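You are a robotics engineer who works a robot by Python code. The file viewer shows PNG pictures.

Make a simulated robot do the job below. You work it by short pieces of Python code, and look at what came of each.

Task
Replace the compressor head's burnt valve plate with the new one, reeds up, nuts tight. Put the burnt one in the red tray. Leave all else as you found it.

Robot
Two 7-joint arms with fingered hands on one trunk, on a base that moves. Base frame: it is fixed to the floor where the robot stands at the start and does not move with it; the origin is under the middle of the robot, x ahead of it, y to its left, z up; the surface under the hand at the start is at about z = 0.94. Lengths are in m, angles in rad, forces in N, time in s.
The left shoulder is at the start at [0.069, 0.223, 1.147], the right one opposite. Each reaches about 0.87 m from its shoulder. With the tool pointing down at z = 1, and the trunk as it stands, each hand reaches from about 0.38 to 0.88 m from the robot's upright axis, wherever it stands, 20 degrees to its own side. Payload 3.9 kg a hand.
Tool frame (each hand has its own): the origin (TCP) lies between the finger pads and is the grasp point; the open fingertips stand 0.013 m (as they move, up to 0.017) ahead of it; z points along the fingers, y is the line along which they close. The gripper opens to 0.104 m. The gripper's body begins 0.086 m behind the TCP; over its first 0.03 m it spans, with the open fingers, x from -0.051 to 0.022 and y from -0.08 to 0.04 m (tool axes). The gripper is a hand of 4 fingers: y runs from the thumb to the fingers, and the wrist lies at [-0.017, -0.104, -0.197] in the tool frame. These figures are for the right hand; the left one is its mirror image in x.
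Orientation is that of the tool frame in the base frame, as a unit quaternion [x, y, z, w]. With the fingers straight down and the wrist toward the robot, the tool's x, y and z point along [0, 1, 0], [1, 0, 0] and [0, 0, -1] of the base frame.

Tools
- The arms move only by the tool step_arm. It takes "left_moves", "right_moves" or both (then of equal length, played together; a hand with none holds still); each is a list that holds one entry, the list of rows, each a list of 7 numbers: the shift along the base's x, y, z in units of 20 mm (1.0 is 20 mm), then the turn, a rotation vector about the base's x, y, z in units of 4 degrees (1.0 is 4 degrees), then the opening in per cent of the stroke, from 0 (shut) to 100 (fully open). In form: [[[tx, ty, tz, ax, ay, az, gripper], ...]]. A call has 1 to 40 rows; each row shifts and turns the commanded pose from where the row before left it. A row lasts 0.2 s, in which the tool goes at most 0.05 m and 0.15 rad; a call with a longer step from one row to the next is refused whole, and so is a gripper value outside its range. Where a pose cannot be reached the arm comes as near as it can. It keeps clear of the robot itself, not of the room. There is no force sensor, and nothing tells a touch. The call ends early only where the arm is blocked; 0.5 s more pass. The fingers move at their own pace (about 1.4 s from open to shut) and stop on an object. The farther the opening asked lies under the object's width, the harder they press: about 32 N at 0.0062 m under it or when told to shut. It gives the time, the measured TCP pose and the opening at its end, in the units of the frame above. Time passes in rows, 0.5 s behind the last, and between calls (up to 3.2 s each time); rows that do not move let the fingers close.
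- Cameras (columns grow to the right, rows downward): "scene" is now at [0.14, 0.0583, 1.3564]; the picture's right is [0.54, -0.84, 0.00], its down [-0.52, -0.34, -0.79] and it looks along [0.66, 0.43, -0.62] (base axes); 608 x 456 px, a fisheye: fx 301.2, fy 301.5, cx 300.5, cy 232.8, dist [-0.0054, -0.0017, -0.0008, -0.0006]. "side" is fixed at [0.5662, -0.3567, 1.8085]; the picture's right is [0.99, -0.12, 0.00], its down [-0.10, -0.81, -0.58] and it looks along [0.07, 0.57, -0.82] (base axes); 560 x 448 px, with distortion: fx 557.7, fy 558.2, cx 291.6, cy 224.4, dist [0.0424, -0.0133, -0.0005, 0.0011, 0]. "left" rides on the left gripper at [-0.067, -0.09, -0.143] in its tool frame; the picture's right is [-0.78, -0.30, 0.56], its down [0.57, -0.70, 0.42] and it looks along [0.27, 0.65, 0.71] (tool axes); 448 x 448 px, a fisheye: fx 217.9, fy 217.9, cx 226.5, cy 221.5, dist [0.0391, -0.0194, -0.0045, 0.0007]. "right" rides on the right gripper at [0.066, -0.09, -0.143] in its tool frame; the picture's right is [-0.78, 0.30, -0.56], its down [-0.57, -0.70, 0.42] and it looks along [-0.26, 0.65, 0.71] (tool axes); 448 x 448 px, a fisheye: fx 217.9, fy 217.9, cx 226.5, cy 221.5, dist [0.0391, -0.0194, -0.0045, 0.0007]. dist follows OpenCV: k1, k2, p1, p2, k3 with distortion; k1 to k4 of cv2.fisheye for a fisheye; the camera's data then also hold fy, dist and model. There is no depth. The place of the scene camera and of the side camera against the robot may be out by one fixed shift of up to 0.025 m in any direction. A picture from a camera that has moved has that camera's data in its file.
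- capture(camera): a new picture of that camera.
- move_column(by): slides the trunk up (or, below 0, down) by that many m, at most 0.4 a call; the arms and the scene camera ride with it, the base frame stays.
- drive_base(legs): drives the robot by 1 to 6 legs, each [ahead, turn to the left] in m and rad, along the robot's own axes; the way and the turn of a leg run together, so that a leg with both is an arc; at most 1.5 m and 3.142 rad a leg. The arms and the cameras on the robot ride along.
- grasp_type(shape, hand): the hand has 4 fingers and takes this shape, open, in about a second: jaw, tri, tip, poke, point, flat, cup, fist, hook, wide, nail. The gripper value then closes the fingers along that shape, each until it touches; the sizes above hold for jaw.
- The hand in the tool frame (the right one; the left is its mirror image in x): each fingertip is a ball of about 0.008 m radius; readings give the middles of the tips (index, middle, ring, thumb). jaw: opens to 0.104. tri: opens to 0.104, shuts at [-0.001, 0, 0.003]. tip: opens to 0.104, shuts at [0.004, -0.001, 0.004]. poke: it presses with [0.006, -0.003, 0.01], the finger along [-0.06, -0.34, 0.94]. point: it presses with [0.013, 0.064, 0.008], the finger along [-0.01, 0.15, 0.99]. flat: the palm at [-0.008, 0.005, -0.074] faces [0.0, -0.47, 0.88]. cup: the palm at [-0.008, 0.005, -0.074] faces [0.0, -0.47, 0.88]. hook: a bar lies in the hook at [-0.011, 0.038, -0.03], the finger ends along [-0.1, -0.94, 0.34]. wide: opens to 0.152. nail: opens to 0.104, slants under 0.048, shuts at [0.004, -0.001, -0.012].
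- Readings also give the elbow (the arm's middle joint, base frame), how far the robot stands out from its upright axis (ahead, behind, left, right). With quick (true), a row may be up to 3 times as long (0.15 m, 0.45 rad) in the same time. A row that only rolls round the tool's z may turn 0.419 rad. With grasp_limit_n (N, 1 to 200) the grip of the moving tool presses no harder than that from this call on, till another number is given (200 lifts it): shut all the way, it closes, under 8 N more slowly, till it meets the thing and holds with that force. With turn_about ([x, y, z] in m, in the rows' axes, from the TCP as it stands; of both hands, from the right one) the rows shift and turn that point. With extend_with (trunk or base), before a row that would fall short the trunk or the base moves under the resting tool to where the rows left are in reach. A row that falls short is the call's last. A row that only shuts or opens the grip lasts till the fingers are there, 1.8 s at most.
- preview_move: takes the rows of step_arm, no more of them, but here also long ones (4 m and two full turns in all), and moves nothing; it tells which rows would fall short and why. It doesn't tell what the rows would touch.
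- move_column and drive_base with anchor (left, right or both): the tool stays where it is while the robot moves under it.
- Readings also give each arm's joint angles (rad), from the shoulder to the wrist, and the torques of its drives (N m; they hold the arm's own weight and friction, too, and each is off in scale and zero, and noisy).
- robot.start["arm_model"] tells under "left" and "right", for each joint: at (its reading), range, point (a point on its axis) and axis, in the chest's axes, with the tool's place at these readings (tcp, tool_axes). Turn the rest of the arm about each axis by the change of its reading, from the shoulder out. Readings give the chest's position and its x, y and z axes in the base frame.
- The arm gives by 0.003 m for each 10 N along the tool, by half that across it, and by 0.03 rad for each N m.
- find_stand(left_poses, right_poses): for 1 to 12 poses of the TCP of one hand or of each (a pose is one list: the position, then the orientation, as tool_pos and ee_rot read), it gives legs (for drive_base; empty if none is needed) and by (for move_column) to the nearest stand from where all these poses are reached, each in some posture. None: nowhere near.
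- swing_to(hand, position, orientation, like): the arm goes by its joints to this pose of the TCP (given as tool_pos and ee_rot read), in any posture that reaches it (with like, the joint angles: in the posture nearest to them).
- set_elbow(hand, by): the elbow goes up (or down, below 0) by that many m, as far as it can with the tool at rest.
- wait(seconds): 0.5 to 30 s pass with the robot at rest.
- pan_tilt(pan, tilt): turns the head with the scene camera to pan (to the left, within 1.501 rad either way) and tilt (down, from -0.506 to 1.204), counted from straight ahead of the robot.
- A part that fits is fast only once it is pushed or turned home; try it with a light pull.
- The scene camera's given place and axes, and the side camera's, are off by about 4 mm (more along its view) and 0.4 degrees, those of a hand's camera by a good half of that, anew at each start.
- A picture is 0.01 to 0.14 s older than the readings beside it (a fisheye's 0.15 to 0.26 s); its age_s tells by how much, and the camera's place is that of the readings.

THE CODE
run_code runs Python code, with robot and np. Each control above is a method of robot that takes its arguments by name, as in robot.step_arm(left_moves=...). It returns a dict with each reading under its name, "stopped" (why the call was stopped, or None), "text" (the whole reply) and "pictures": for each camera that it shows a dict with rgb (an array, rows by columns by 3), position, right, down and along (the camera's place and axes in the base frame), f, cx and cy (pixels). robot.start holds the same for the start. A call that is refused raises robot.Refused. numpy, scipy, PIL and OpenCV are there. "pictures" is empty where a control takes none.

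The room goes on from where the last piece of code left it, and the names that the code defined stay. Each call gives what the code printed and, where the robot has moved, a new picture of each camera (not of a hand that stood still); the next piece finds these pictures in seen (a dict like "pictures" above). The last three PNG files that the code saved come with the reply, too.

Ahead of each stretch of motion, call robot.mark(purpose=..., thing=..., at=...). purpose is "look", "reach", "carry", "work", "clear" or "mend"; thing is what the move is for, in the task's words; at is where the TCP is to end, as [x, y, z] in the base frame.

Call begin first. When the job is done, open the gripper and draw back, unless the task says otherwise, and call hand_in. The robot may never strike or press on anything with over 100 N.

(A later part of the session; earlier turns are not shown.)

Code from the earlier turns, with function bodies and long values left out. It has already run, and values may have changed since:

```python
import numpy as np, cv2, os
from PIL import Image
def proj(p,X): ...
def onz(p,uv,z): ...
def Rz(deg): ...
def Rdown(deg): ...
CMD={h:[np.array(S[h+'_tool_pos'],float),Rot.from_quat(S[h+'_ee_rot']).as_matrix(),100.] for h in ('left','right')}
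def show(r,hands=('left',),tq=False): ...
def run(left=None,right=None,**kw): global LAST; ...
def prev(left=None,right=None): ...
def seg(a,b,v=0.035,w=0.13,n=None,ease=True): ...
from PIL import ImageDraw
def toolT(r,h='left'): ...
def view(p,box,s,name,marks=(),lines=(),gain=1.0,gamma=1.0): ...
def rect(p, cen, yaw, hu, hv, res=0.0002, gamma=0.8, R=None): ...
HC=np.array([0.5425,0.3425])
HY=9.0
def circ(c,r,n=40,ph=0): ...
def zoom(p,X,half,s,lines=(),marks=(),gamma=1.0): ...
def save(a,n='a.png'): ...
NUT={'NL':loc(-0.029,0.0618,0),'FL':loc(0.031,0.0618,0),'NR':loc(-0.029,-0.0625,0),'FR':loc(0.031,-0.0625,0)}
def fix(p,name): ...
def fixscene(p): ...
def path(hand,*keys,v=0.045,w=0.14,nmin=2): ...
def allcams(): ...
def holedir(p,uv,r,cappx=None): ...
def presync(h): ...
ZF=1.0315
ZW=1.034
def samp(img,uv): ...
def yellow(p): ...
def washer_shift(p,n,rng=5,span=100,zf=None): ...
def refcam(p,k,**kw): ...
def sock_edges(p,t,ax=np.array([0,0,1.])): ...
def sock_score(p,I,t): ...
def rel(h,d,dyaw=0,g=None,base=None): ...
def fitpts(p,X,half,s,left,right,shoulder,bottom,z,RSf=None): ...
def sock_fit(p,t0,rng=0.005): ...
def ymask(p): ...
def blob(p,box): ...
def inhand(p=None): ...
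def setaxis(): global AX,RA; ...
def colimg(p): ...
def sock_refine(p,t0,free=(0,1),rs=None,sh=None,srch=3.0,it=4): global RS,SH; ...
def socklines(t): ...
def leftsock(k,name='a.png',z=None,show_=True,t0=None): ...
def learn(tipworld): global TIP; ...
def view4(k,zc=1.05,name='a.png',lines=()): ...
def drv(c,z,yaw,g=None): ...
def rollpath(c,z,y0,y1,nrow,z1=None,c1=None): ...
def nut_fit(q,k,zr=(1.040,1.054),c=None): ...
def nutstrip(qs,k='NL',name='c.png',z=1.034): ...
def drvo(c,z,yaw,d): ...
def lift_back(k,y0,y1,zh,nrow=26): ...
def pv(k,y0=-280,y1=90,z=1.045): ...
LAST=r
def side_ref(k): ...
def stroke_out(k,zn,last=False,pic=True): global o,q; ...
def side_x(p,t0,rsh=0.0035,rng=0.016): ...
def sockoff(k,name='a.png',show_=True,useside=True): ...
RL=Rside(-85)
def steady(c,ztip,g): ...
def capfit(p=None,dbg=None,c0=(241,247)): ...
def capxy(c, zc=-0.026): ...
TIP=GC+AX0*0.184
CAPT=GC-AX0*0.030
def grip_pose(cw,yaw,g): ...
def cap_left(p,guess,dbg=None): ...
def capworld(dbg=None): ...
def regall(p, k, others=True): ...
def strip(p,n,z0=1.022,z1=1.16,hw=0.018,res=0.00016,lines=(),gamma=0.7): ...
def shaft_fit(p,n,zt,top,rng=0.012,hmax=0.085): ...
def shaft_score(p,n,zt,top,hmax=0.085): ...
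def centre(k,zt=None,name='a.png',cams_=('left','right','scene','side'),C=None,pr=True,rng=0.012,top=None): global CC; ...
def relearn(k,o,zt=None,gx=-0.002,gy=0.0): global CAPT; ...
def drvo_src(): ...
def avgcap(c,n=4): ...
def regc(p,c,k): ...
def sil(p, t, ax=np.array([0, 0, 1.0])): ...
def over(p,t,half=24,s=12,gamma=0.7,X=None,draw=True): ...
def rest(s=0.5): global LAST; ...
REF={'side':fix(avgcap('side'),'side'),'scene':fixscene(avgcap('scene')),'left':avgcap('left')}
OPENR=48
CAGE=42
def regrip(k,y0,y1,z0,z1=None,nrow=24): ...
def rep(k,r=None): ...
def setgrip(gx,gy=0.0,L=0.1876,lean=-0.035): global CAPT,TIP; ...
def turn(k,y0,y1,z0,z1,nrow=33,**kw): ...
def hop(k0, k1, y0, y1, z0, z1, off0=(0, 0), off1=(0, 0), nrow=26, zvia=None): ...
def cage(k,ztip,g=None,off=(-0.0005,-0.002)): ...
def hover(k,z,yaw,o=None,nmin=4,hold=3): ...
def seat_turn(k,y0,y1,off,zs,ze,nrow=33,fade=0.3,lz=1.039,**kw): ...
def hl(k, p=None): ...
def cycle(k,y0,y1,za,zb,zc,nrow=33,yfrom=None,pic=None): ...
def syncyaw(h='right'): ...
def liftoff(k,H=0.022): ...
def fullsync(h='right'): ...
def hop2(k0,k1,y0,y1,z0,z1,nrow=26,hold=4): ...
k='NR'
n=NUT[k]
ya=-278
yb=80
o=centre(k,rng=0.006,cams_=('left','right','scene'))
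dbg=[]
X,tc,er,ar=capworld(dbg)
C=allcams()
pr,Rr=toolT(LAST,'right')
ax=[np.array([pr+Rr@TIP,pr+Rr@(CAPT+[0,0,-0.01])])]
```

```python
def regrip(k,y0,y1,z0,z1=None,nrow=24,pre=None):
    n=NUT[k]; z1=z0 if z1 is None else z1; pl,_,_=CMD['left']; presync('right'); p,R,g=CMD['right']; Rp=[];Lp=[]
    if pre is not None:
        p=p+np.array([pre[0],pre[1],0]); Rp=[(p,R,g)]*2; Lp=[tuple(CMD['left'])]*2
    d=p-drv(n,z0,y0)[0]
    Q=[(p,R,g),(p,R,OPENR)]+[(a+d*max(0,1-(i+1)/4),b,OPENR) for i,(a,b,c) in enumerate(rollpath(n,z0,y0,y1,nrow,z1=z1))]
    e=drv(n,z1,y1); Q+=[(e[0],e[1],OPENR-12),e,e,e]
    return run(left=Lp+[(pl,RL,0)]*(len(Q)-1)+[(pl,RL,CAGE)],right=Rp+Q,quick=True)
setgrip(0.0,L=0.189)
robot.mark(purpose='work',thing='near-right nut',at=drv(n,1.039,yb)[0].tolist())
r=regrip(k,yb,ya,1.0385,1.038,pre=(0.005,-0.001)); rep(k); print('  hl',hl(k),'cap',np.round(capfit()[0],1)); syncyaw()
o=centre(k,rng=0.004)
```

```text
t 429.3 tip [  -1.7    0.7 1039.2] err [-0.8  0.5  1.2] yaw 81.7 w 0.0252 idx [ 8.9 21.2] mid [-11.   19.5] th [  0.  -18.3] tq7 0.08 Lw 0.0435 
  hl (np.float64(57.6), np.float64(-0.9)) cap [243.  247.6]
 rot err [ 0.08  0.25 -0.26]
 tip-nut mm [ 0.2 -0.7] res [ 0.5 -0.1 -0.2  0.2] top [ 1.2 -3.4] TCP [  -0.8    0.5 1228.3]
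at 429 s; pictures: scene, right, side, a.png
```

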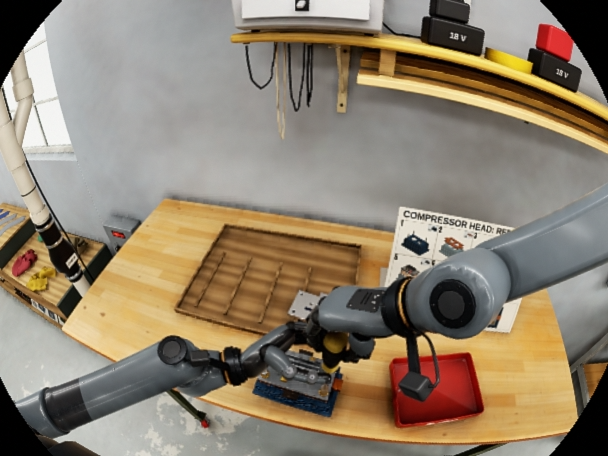

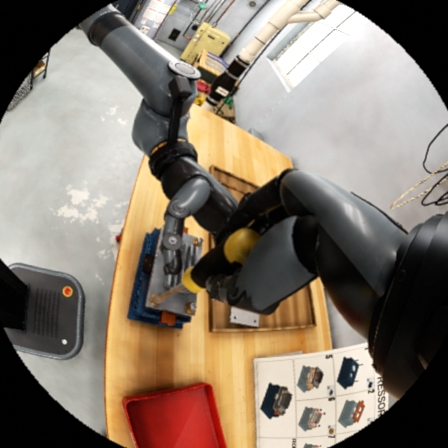

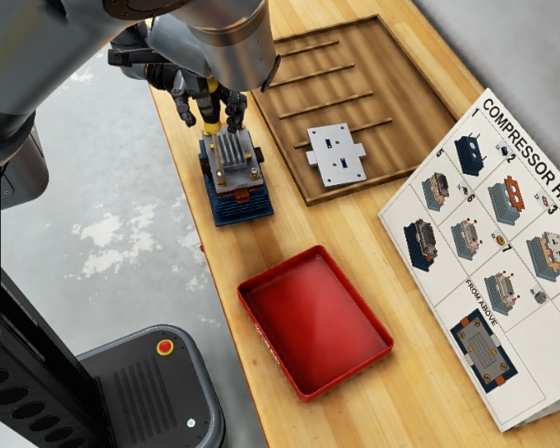

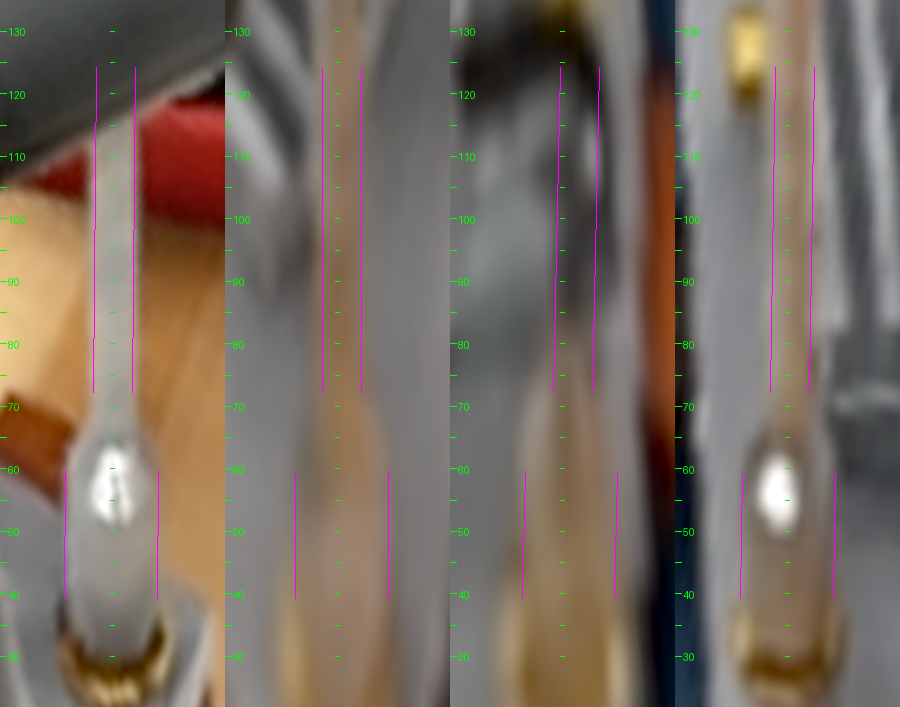

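```python
def cycle(k,y0,y1,za,zb,zc,nrow=33,yfrom=None,nback=24):
    cp=capfit()[0]; pre=None
    yf=y1 if yfrom is None else yfrom
    if abs(cp[0]-247)>5.5:
        v=toolT(LAST,'right')[1][:,0]*(cp[0]-247)*0.0006; pre=(v[0],v[1]); print('  pre',np.round(v*1e3,1))
    r=regrip(k,yf,y0,za,zb,pre=pre,nrow=nback); rep(k); print('  hl',hl(k),'cap',np.round(capfit()[0],1))
    if r['stopped'] or not 0.019<r['right_width']<0.028: return False
    r=turn(k,y0,y1,zb,zc,nrow=nrow); rep(k); h=hl(k); print('  hl',h,'cap',np.round(capfit()[0],1)); a=syncyaw()
    return not r['stopped'] and abs(h[1])<2.5 and abs(a)<0.6 and h[0]<63.5
robot.mark(purpose='work',thing='near-right nut',at=drv(n,1.040,yb)[0].tolist())
r=turn(k,ya,yb,1.038,1.039); rep(k); print('  hl',hl(k),'cap',np.round(capfit()[0],1)); ok=abs(syncyaw())<0.6; done=2
z=1.039
for i in range(3):
    if not ok: break
    ok=cycle(k,ya,yb,z,z-0.0007,z+0.0005); z+=0.0005; done+=1
if ok: ok=cycle(k,yb-190,yb,z,z-0.0005,z,nrow=18,nback=13); done+=0.5
print(done,ok,z)
```

```text
t 436.3 tip [  -1.1    0.5 1038.3] err [-0.5  0.6 -0.7] yaw 79.7 w 0.0244 idx [ 8.9 21.2] mid [-11.   19.5] th [  0.  -18.3] tq7 0.03 Lw 0.0435 
  hl (np.float64(56.6), np.float64(-1.9)) cap [242.4 247.3]
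 rot err [-0.03  0.18 -0.32]
 t 446.6 tip [  -2.7   -0.  1039.8] err [-1.8  0.1  1.5] yaw 81.6 w 0.0241 idx [ 9.  23.4] mid [-11.   19.5] th [ -0.5 -17.5] tq7 0.06 Lw 0.0414 
  hl (np.float64(56.2), np.float64(-1.3)) cap [242.  245.8]
 t 453.6 tip [  -1.1    0.1 1039.3] err [-1.6 -0.  -0.2] yaw 79.9 w 0.0244 idx [ 9.  23.4] mid [-11.   19.5] th [ -0.5 -17.5] tq7 0.03 Lw 0.0414 
  hl (np.float64(55.5), np.float64(-1.4)) cap [241.2 246.2]
 rot err [ 0.05 -0.17 -0.1 ]
  pre [ 3.4 -0.6  0. ]
 t 464.6 tip [   0.3    1.2 1039.3] err [-0.4  0.3  0.5] yaw 81.5 w 0.0251 idx [ 8.6 21.9] mid [-11.2  19.9] th [ -0.5 -17.5] tq7 0.05 Lw 0.0439 
  hl (np.float64(55.4), np.float64(-1.3)) cap [242.6 247.7]
 t 471.5 tip [   0.3   -0.6 1039.9] err [-0.5 -0.3 -0.1] yaw 79.3 w 0.0244 idx [ 8.6 21.9] mid [-11.8  19.4] th [ -0.5 -17.5] tq7 0.05 Lw 0.0439 
  hl (np.float64(55.4), np.float64(-1.2)) cap [242.  247.6]
 rot err [-0.07 -0.27 -0.67]
 t 481.8 tip [  -1.4   -0.4 1040.1] err [-0.9 -0.6  0.8] yaw 81.9 w 0.0244 idx [ 8.8 21.2] mid [-11.1  17.6] th [ -0.8 -20. ] tq7 0.1 Lw 0.0434 
  hl (np.float64(55.5), np.float64(-1.0)) cap [241.1 248.9]
 t 488.9 tip [   0.4   -0.7 1040.3] err [-0.8 -0.4 -0.2] yaw 79.5 w 0.0225 idx [ 9.  20.4] mid [-11.2  17. ] th [  0.5 -19.8] tq7 0.09 Lw 0.0434 
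  hl (np.float64(56.2), np.float64(-1.0)) cap [239.8 249.3]
 rot err [-0.08 -0.38 -0.56]
  pre [ 4.2 -0.8  0. ]
 t 497.2 tip [   0.1    0.2 1038.5] err [-0.3  0.2 -1.5] yaw -110.3 w 0.0242 idx [ 9.  20.4] mid [-10.9  17.4] th [  0.1 -20.3] tq7 0.06 Lw 0.043 
  hl (np.float64(55.5), np.float64(-1.9)) cap [240.1 247.8]
 t 501.3 tip [   0.8   -0.6 1038.7] err [-0.4  0.1 -1.8] yaw 79.3 w 0.0206 idx [ 8. 19.] mid [-10.6  16.9] th [ -0.3 -19.7] tq7 0.03 Lw 0.043 
  hl (np.float64(54.2), np.float64(-0.8)) cap [239.5 248.6]
 rot err [-0.2  -0.37 -0.68]
5.5 True 1.0404999999999998
at 501 s; pictures: scene, right, side
```

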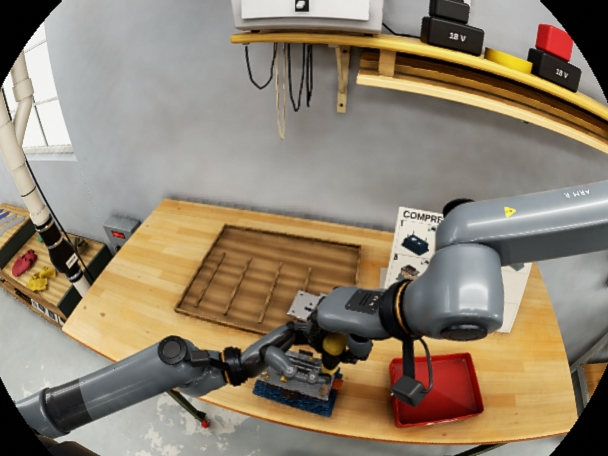

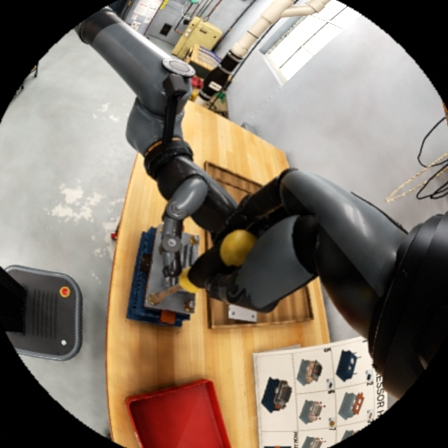

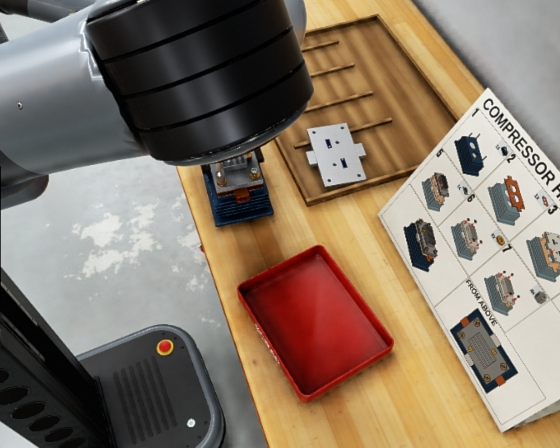

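```python
presync('right'); fullsync(); pl,_,_=CMD['left']; p,R,g=CMD['right']
robot.mark(purpose='clear',thing='near-right nut',at=(pl+[0,0,0.03]).tolist())
dzl=[0,0,0.002,0.005,0.009,0.014,0.02,0.026,0.03,0.03]; dzr=[0,0,0.004,0.012,0.024,0.04,0.058,0.074,0.085,0.09]
Lp=[(pl+[0,0,d],RL,0) for d in dzl]; Rp=[(p+[0,0,d],R,g if i==0 else OPENR) for i,d in enumerate(dzr)]
print(prev(Lp,Rp).split('\n')[0])
r=run(left=Lp,right=Rp); show(r,('left','right'),True)
o=centre(k,zt=1.064,top=toolT(r,'left')[0]+[0,0,0.03],cams_=('left','scene','side'),rng=0.008); print(hl(k))
q=regc(avgcap('left'),'left',k); qr=regc(avgcap('right'),'right',k)
save(np.hstack([zoom(p_,NUT[k]+[0,0,1.044],22,14,gamma=0.7) for p_ in (q,qr)]),'b.png')
print(nut_fit(q,'NR',(1.042,1.049)))
```

```text
rot err [-0.2  -0.37 -0.68]
every row is in reach
left pos [0.5225 0.2763 1.2176] err mm [ 0.   0.1 -1.4] yaw 4.9 rot err [ 0.17  0.06 -0.13] w 0.0196 t 505.4 stop None
   q [-0.126, 1.04, -0.51, 2.428, 2.173, -0.236, 0.162] tq [4.29, 6.87, 5.96, 7.26, 0.2, 0.29, -0.25] tips [[-0.0082, 0.0176, 0.0037], [0.0119, 0.017, 0.0037], [0.0307, 0.0152, -0.0002], [0.0003, -0.0205, 0.0024]]
right pos [0.5237 0.2727 1.3182] err mm [-0.1 -0.7 -1.4] yaw 79.4 rot err [ 0.13  0.22 -0.  ] w 0.0496 t 505.4 stop None
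   q [2.194, 1.395, -1.941, 2.339, -1.232, 0.571, -2.986] tq [10.84, 0.42, 6.03, -4.75, 0.83, -0.73, 0.02] tips [[0.0093, 0.0338, 0.0038], [-0.0112, 0.033, 0.0039], [-0.0304, -0.0071, -0.0546], [0.0007, -0.0339, 0.0033]]
 tip-nut mm [-4.3  1.2] res [ 0.3 -0.2  0.1] top [-2.2  0.6] TCP [  -1.3    2.9 1247.6]
(np.float64(80.7), np.float64(1.6))
(np.float64(1.0464), np.float64(-28.4), np.float64(5.89))
at 505 s; pictures: scene, right, left, side, a.png, b.png
```

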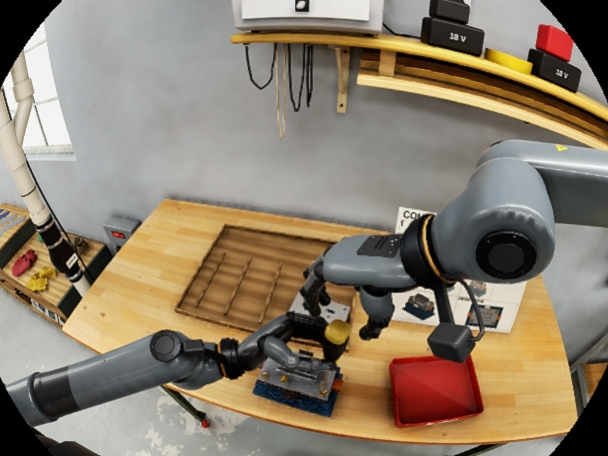

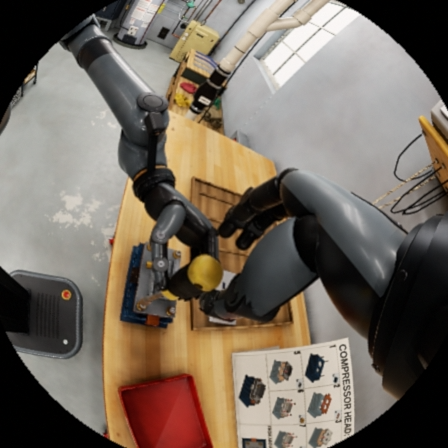

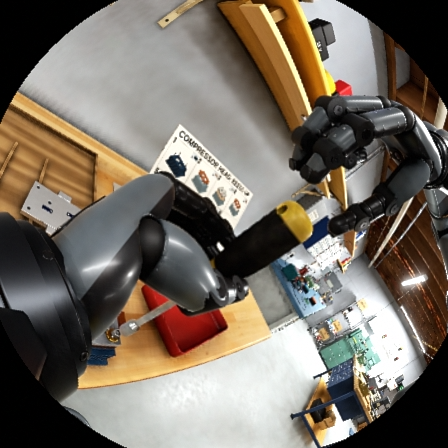

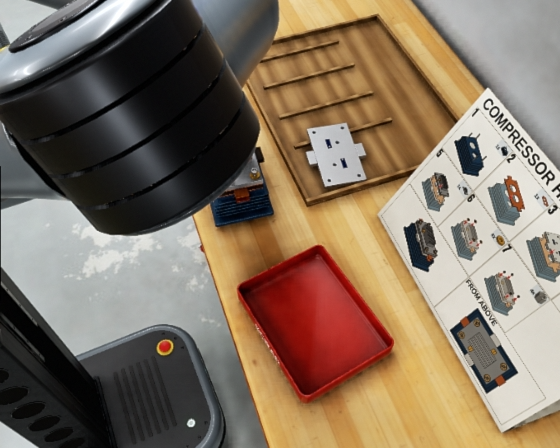

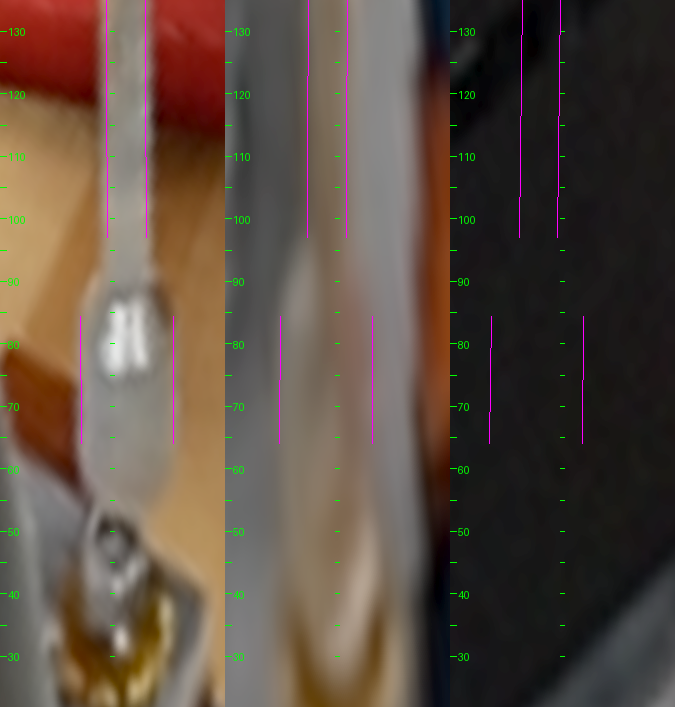

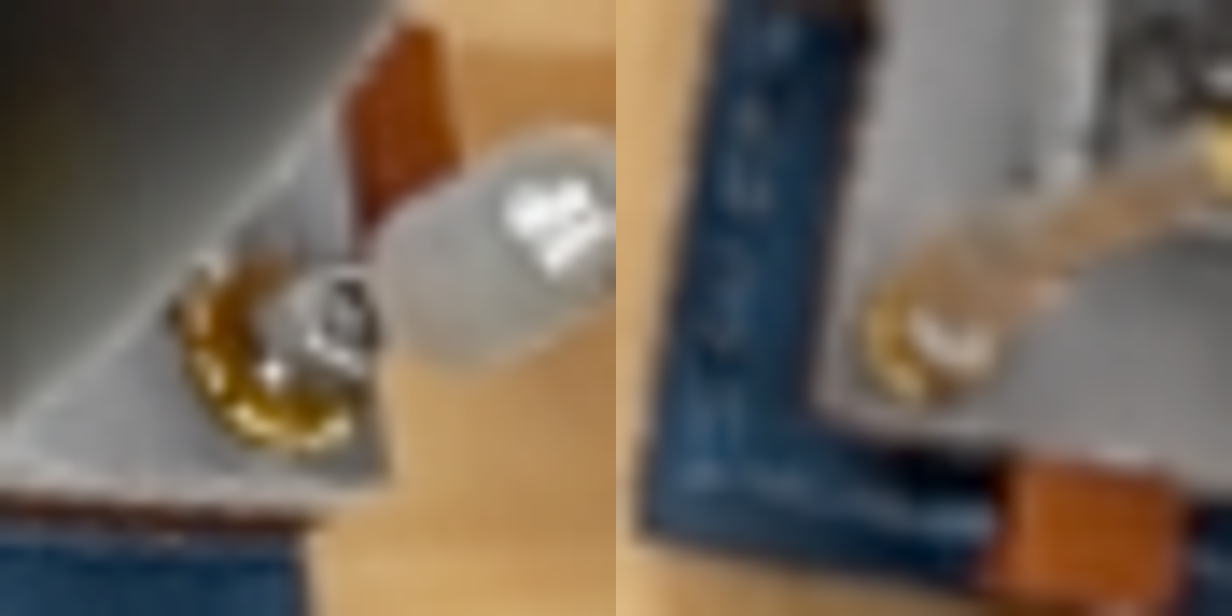

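```python
sd=fix(avgcap('side',6),'side')
view(sd,(385,115,560,400),4,'a.png',gamma=0.9)
for nm in ('V1','V2','V3','V4','V5','V6','V7'):
    V_=globals()[nm]; print(nm,{c:np.round(V_[c]['position'],3).tolist() for c in V_} if 'rgb' not in V_ else np.round(V_['position'],3))
view(REF['side'],(185,110,290,235),8,'b.png',gamma=0.7)
```

```text
V1 {'scene': [0.14, 0.058, 1.357], 'right': [0.505, 0.067, 1.32], 'left': [0.39, 0.388, 1.241], 'side': [0.566, -0.357, 1.808]}
V2 {'scene': [0.14, 0.058, 1.355], 'right': [0.505, 0.067, 1.32], 'left': [0.489, 0.511, 1.22], 'side': [0.566, -0.357, 1.808]}
V3 {'scene': [0.14, 0.058, 1.357], 'right': [0.324, -0.161, 1.402], 'left': [0.461, 0.249, 1.279], 'side': [0.566, -0.357, 1.808]}
V4 {'scene': [0.322, 0.231, 1.35], 'right': [0.541, 0.116, 1.403], 'left': [0.545, 0.549, 1.279], 'side': [0.566, -0.357, 1.808]}
V5 {'scene': [0.322, 0.231, 1.554], 'right': [0.539, 0.252, 1.507], 'left': [0.486, 0.283, 1.308], 'side': [0.566, -0.357, 1.808]}
V6 {'scene': [0.321, 0.229, 1.541], 'left': [0.447, 0.324, 1.312], 'right': [0.536, 0.248, 1.426]}
V7 {'scene': [0.322, 0.231, 1.555], 'right': [0.537, 0.248, 1.426], 'left': [0.439, 0.41, 1.133], 'side': [0.566, -0.357, 1.808]}
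at 505 s; pictures: a.png, b.png
```

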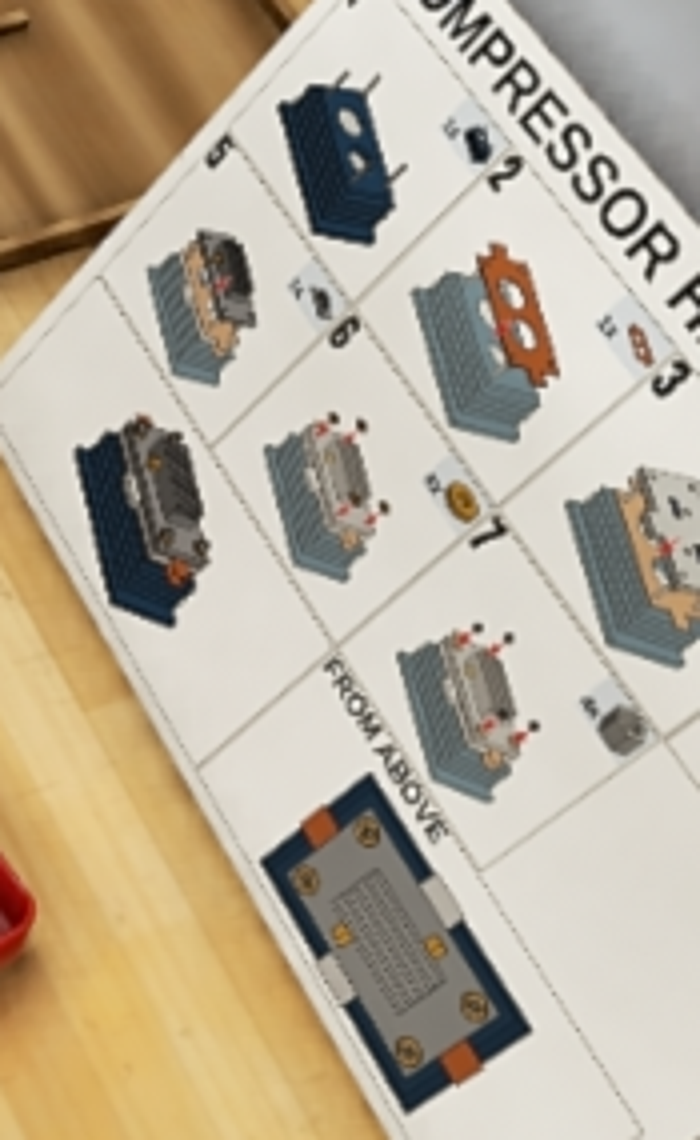

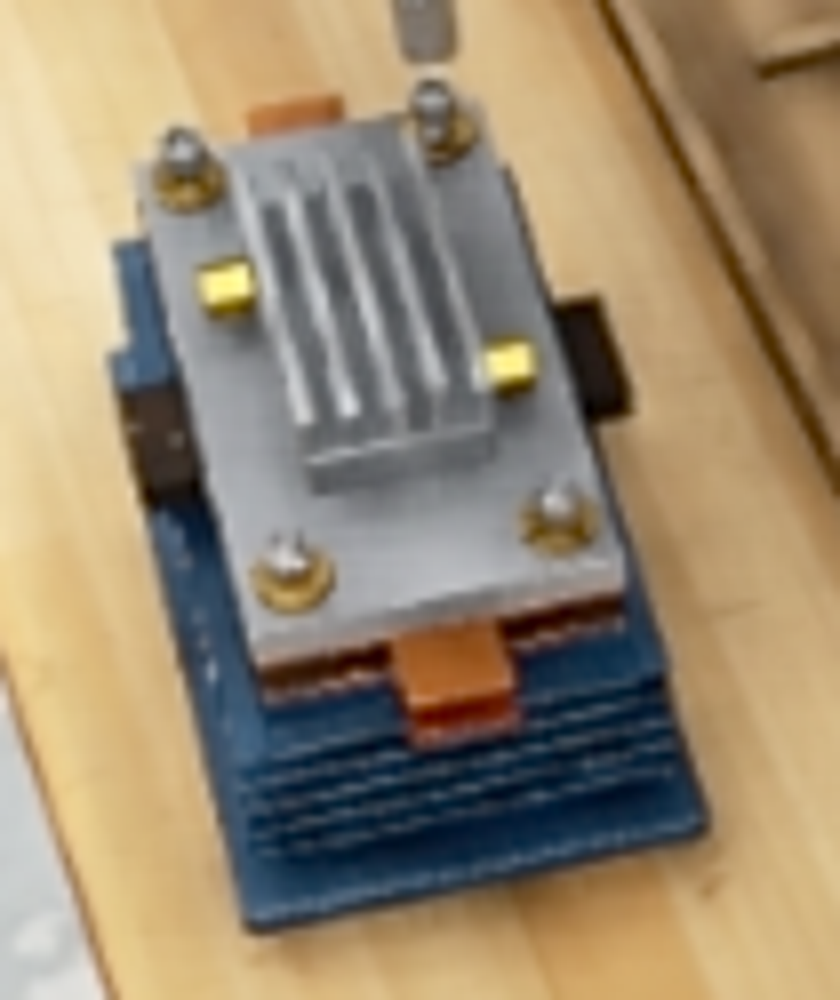

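```python
def planview(p,cen,hu,hv,res=0.0007,lines=(),gamma=0.8,gridstep=0.05):
    im=Image.fromarray(rect(p,cen,0,hu,hv,res,gamma)); d=ImageDraw.Draw(im)
    f=lambda X:((cen[1]+hv-X[1])/res,(cen[0]+hu-X[0])/res)
    if gridstep:
        for x in np.arange(0,1.2,gridstep):
            for y in np.arange(-0.4,1.0,gridstep):
                a=f((x,y)); d.ellipse([a[0]-1,a[1]-1,a[0]+1,a[1]+1],fill=(0,255,0))
                if round(x*100)%10==0 and round(y*100)%10==0: d.text((a[0]+3,a[1]),'%.1f,%.1f'%(x,y),fill=(0,255,0))
    for L in lines: d.line([f(X) for X in L],fill=(255,0,255))
    return np.array(im)
def box(c,yaw,hu,hv): return np.array([np.array(c)+Rz(yaw)@[a*hu,b*hv,0] for a,b in ((1,1),(1,-1),(-1,-1),(-1,1),(1,1))])
save(planview(REF['side'],(0.70,0.35,0.944),0.33,0.45,lines=[box((0.60,0.195,0),-79,0.042,0.074),box((0.505,0.555,0),9,0.042,0.074)]),'a.png')
CEN=np.mean([NUT[k] for k in NUT],0); print(CEN,HC)
for yaw in (99,-81,-261):
    ps=path('right',(CEN+[0,0,1.16],Rdown(79+(yaw-79)/2),80) if yaw!=-261 else (CEN+[0,0,1.2],Rdown(-90),80),(CEN+[0,0,1.12],Rdown(yaw),88),(CEN+[0,0,1.047],Rdown(yaw),88),v=0.1,w=0.3)
    print(yaw,len(ps),prev(None,ps)[:420])
```

```text
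[0.5437 0.3395 0.    ] [0.5425 0.3425]
99 4 right hand would fall short: row 3, 4 (row 3: joint 7 at its end (1 is at the shoulder); short by 0.044 m and 0.157 rad; the last pose is in reach with the trunk moved by -0.05 m; with extend_with the robot looks for a place from which the rows are in reach)
right fingertips at the last pose, as now bent (base frame): [[0.528, 0.371, 1.042], [0.549, 0.374, 1.042], [0.574, 0.337, 1.099], [0.549, 0.306, 1.043]]
-81 13 right hand would fall short: row 13 (row 13: the arm would meet the other arm; short by 0.019 m and 0.0 rad; the last pose is in reach with the trunk moved by -0.05 m; with extend_with the robot looks for a place from which the rows are in reach)
right fingertips at the last pose, as now bent (base frame): [[0.558, 0.309, 1.042], [0.538, 0.305, 1.041], [0.512, 0.342, 1.099], [0.538, 0.373, 1.042]]
-261 26 right hand would fall short: row 26 (row 26: the arm would meet the other arm; short by 0.039 m and 0.0 rad; the last pose is in reach with the trunk moved by -0.05 m; with extend_with the robot looks for a place from which the rows are in reach)
right fingertips at the last pose, as now bent (base frame): [[0.528, 0.371, 1.041], [0.549, 0.374, 1.041], [0.574, 0.337, 1.099], [0.549, 0.306, 1.042]]
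at 505 s; pictures: scene, side, a.png
```

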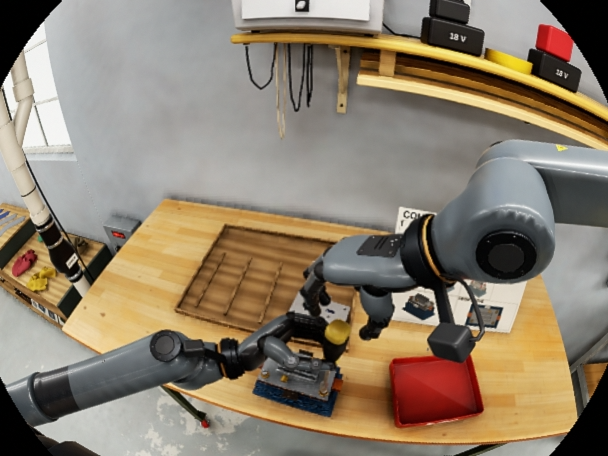

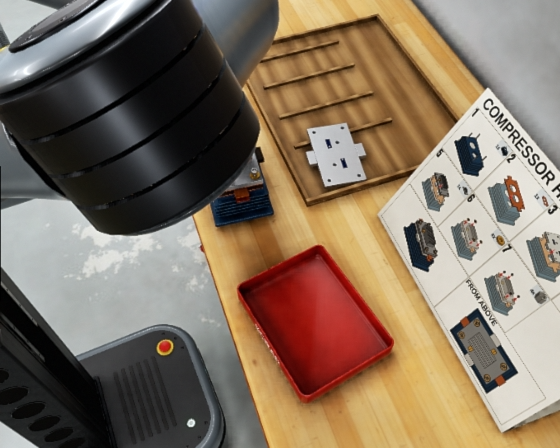

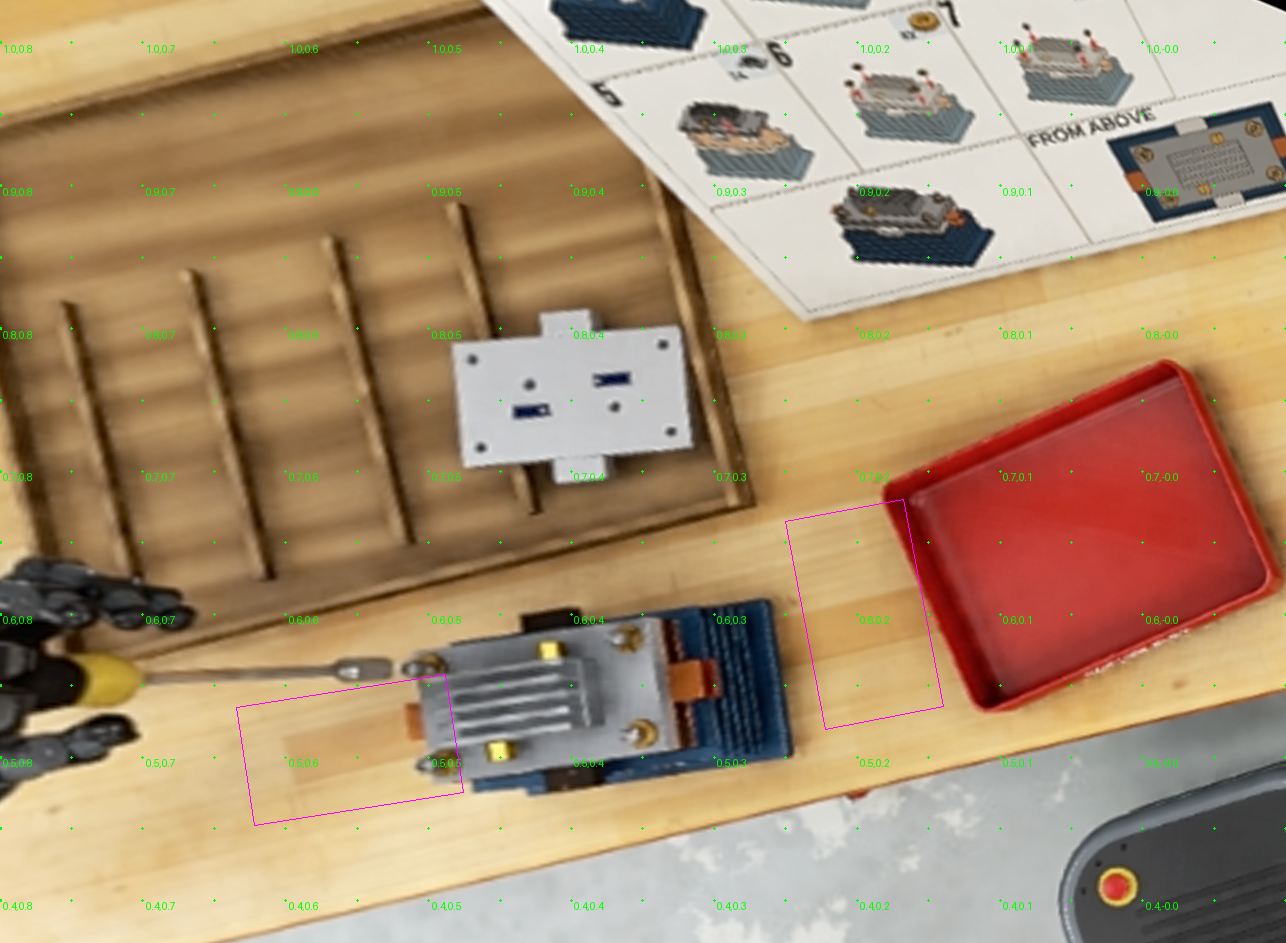

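```python
pl=CMD['left'][0]
PARK=(np.array([0.52,0.66,1.19]),RL,0)
Lp=path('left',(pl+[0,0.03,0.02],RL,0),(np.array([0.52,0.48,1.23]),RL,0),PARK,v=0.04)
HG=CEN+[0,0,1.047]; HSP=np.array([0.582,0.187,0.0])
def hkeys(): return [(np.array([0.53,0.29,1.29]),Rdown(30),60),(CEN+[0,0,1.20],Rdown(-50),80),(CEN+[0,0,1.10],Rdown(-81),88)]
Rp=path('right',*hkeys(),v=0.04,w=0.145); print(len(Lp),len(Rp))
ext=[(HG,Rdown(-81),88),(HG+[0,0,0.05],Rdown(-81),88),(np.array([0.56,0.26,1.10]),Rdown(-35),88),(HSP+[0,0,1.08],Rdown(15),88),(HSP+[0,0,0.965],Rdown(15),88)]
RR=Rp+ext; LL=Lp+[Lp[-1]]*(len(RR)-len(Lp)); print(prev(LL,RR))
print(np.round([p[0] for p in Lp],3))
```

```text
13 25
every row is in reach
left fingertips at the last pose, as now bent (base frame): [[0.538, 0.657, 1.198], [0.536, 0.657, 1.179], [0.535, 0.661, 1.159], [0.5, 0.655, 1.19]]
right fingertips at the last pose, as now bent (base frame): [[0.611, 0.206, 0.96], [0.616, 0.185, 0.96], [0.583, 0.156, 1.017], [0.549, 0.179, 0.961]]
[[0.522 0.291 1.232]
 [0.522 0.312 1.239]
 [0.522 0.34  1.238]
 [0.522 0.373 1.237]
 [0.521 0.409 1.235]
 [0.52  0.448 1.233]
 [0.52  0.486 1.229]
 [0.52  0.523 1.225]
 [0.52  0.558 1.218]
 [0.52  0.59  1.21 ]
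 [0.52  0.618 1.202]
 [0.52  0.642 1.196]
 [0.52  0.66  1.19 ]]
at 505 s; pictures: scene, side
```

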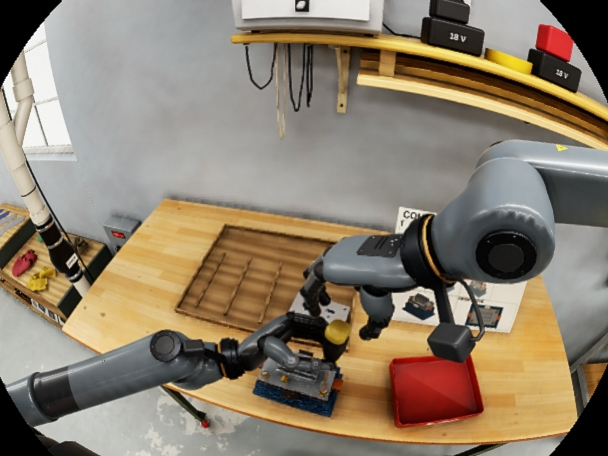

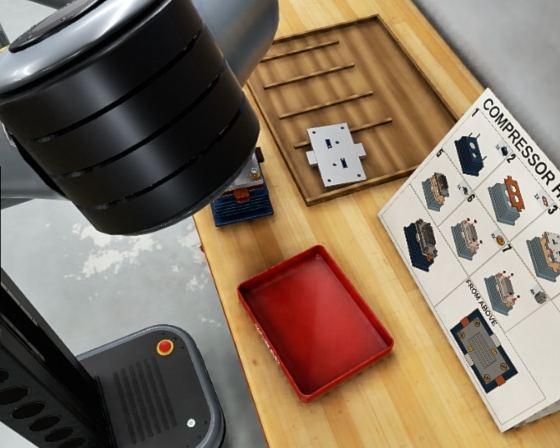

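```python
Lp=path('left',(pl+[-0.004,0.03,0.012],RL,0),(np.array([0.505,0.46,1.232]),RL,0),PARK,v=0.04)
Rp=path('right',(np.array([0.526,0.27,1.338]),Rdown(62),55),(np.array([0.535,0.30,1.30]),Rdown(5),70),(CEN+[0,0,1.20],Rdown(-52),82),(CEN+[0,0,1.10],Rdown(-81),88),v=0.04,w=0.145)
Lp=[tuple(CMD['left'])]+Lp
print(np.round([np.r_[a[0],b[0]] for a,b in zip(Lp[:7],Rp[:7])],3),len(Rp))
robot.mark(purpose='reach',thing='compressor head',at=HG.tolist())
r=run(left=Lp,right=Rp+[Rp[-1]]); show(r,('left','right'),True)
C=allcams(); p=C['right']
for kk in NUT:
    s,sc=washer_shift(p,NUT[kk],rng=6); Xw=onz(p,proj(p,NUT[kk]+[0,0,ZF])+s,ZF); print(kk,np.round(s,1),round(sc,2),np.round((Xw-NUT[kk])*1e3,1))
def locR(u,v,z): return CEN+Rz(HY)@[u,v,0]+[0,0,z]
fin=lambda z:box(CEN+[0,0,z],HY,0.02,0.04)
Ls=[circ(NUT[kk]+[0,0,ZW],0.009) for kk in NUT]+[fin(1.0315),fin(1.056)]
save(np.hstack([zoom(p,CEN+[0,0,1.04],110,3,gamma=0.7),zoom(p,CEN+[0,0,1.04],110,3,Ls,gamma=0.7)]),'a.png')
```

```text
[[0.522 0.276 1.219 0.524 0.272 1.325]
 [0.52  0.293 1.228 0.525 0.271 1.331]
 [0.517 0.316 1.231 0.525 0.27  1.336]
 [0.514 0.344 1.232 0.526 0.27  1.338]
 [0.51  0.377 1.232 0.527 0.271 1.337]
 [0.507 0.413 1.232 0.528 0.273 1.335]
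 [0.505 0.45  1.232 0.529 0.276 1.331]] 25
left pos [0.5183 0.6592 1.1897] err mm [-1.7 -0.8 -0.3] yaw 5.0 rot err [-0.16 -0.18 -0.02] w 0.0196 t 511.7 stop None
   q [-0.016, 0.904, 0.19, 1.337, 2.463, -1.452, -0.016] tq [8.1, 15.02, 7.86, 5.56, 1.31, -0.03, -0.24] tips [[-0.0082, 0.0176, 0.0037], [0.0119, 0.017, 0.0037], [0.0307, 0.0152, -0.0002], [0.0003, -0.0205, 0.0024]]
right pos [0.5443 0.3412 1.0984] err mm [ 0.6  1.7 -1.6] yaw -80.9 rot err [ 0.03 -0.34  0.06] w 0.0922 t 511.7 stop None
   q [1.96, 0.065, -2.108, 1.323, -0.993, 1.463, -0.119] tq [15.24, 8.28, 4.43, -4.1, 0.37, 0.64, 0.04] tips [[0.0118, 0.0532, 0.0044], [-0.0118, 0.0532, 0.0032], [-0.0304, -0.0071, -0.0546], [-0.0003, -0.0549, 0.0026]]
NL [-1.1 -0.3] 0.18 [   1.1    0.4 1031.5]
FL [-1.1 -0.8] 0.18 [   1.3    0.1 1031.5]
NR [-0.1 -0.4] 0.16 [   0.4   -0.4 1031.5]
FR [-0.1 -0.6] 0.2 [   0.5   -0.6 1031.5]
at 512 s; pictures: scene, right, left, side, a.png
```

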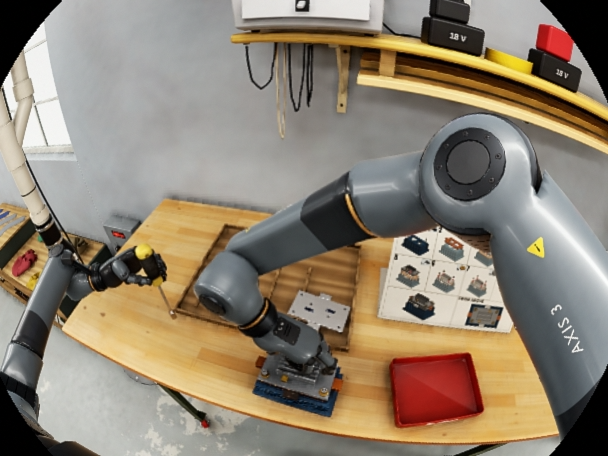

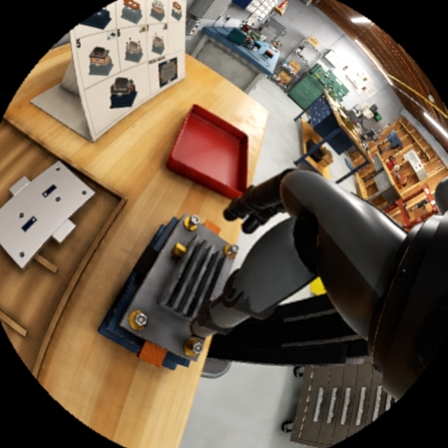

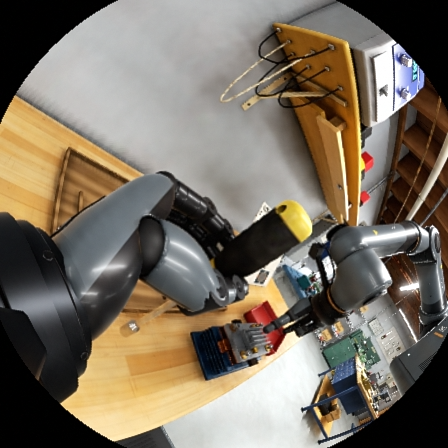

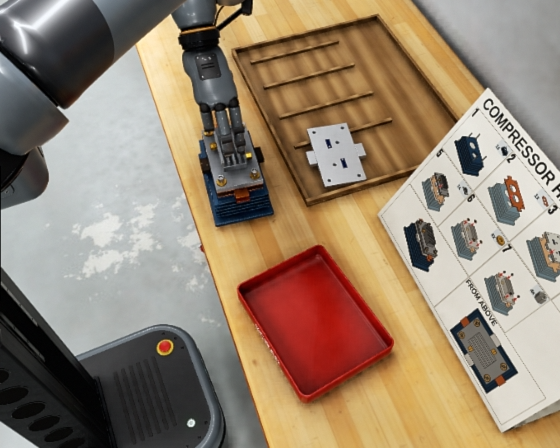

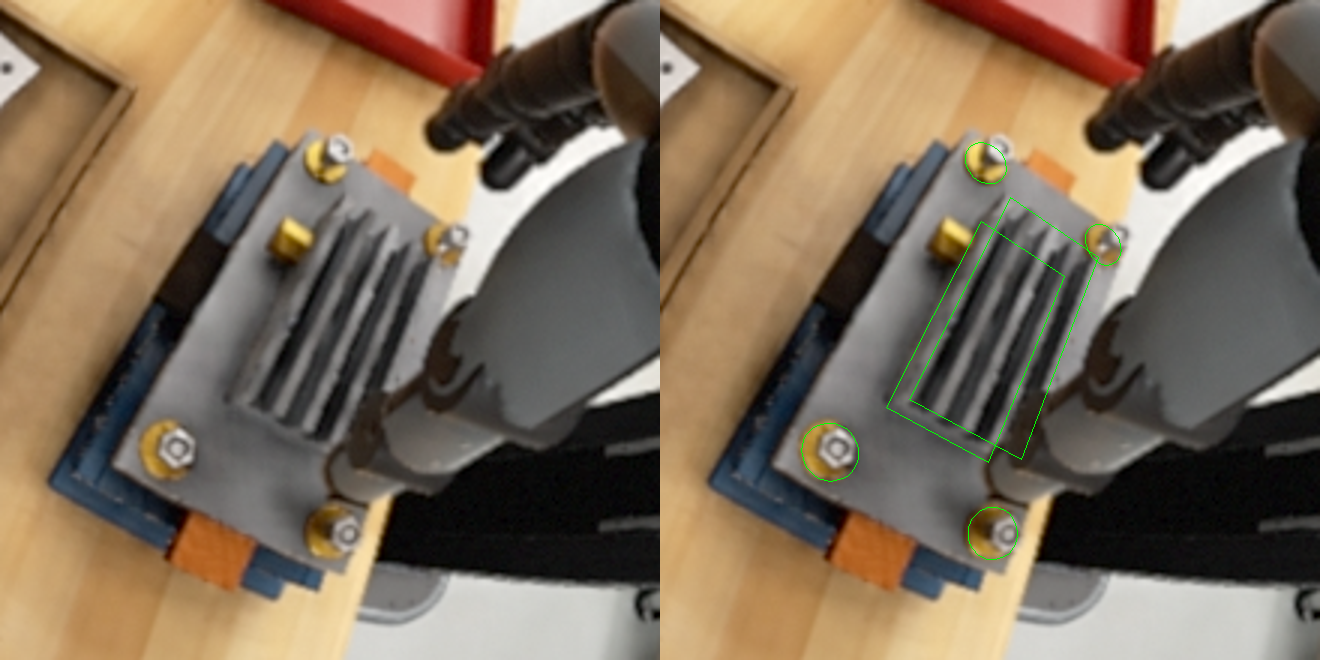

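```python
def closeup(ps,X,half=45,s=7,gamma=0.7): return np.hstack([zoom(p,X,half,s,gamma=gamma) for p in ps])
def nuts4(p,dz=0.0,half=16,s=10,T=None,gamma=0.7):
    return np.hstack([zoom(p,(NUT[kk]+[0,0,1.039+dz]) if T is None else T(NUT[kk]+[0,0,1.039]),half,s,gamma=gamma) for kk in ('FL','NL','FR','NR')])
tg=CEN+[0.0002,-0.0012,1.0478]; R81=Rdown(-81)
robot.mark(purpose='reach',thing='compressor head',at=tg.tolist())
Rp=seg(tuple(CMD['right']),(tg,R81,88),n=5)
r=run(right=Rp+[Rp[-1]]); show(r,('right',),True); H0=r
pre_pic=avgcap('right')
r=run(right=[(tg,R81,0),(tg,R81,0)],grasp_limit_n=25); show(r,('right',),True); H1=r
HP1={'right':avgcap('right'),'side':fix(avgcap('side'),'side'),'scene':fixscene(avgcap('scene')),'left':avgcap('left')}
save(np.vstack([nuts4(pre_pic),nuts4(HP1['right']),nuts4(HP1['side'],half=8,s=20)]),'a.png')
```

```text
right pos [0.5433 0.3389 1.0457] err mm [-0.6  0.6 -2.1] yaw -80.8 rot err [ 0.04 -0.46  0.18] w 0.0922 t 513.3 stop None
   q [1.763, 0.016, -2.08, 1.206, -1.155, 1.482, -0.086] tq [16.32, 6.45, 4.78, -3.26, 0.54, 0.6, 0.09] tips [[0.0118, 0.0532, 0.0044], [-0.0118, 0.0532, 0.0032], [-0.0304, -0.0071, -0.0546], [-0.0003, -0.0549, 0.0026]]
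right pos [0.5438 0.3387 1.0457] err mm [-0.1  0.4 -2.1] yaw -80.9 rot err [-0.08 -0.47  0.06] w 0.0768 t 515.2 stop None
   q [1.763, 0.016, -2.08, 1.204, -1.154, 1.484, -0.086] tq [15.46, 5.42, 5.01, -3.44, 0.52, 0.77, 0.05] tips [[0.0114, 0.0415, 0.0039], [-0.0109, 0.0417, 0.0039], [-0.0304, -0.0069, -0.0592], [0.0, -0.0484, 0.005]]
at 515 s; pictures: scene, right, side, a.png
```

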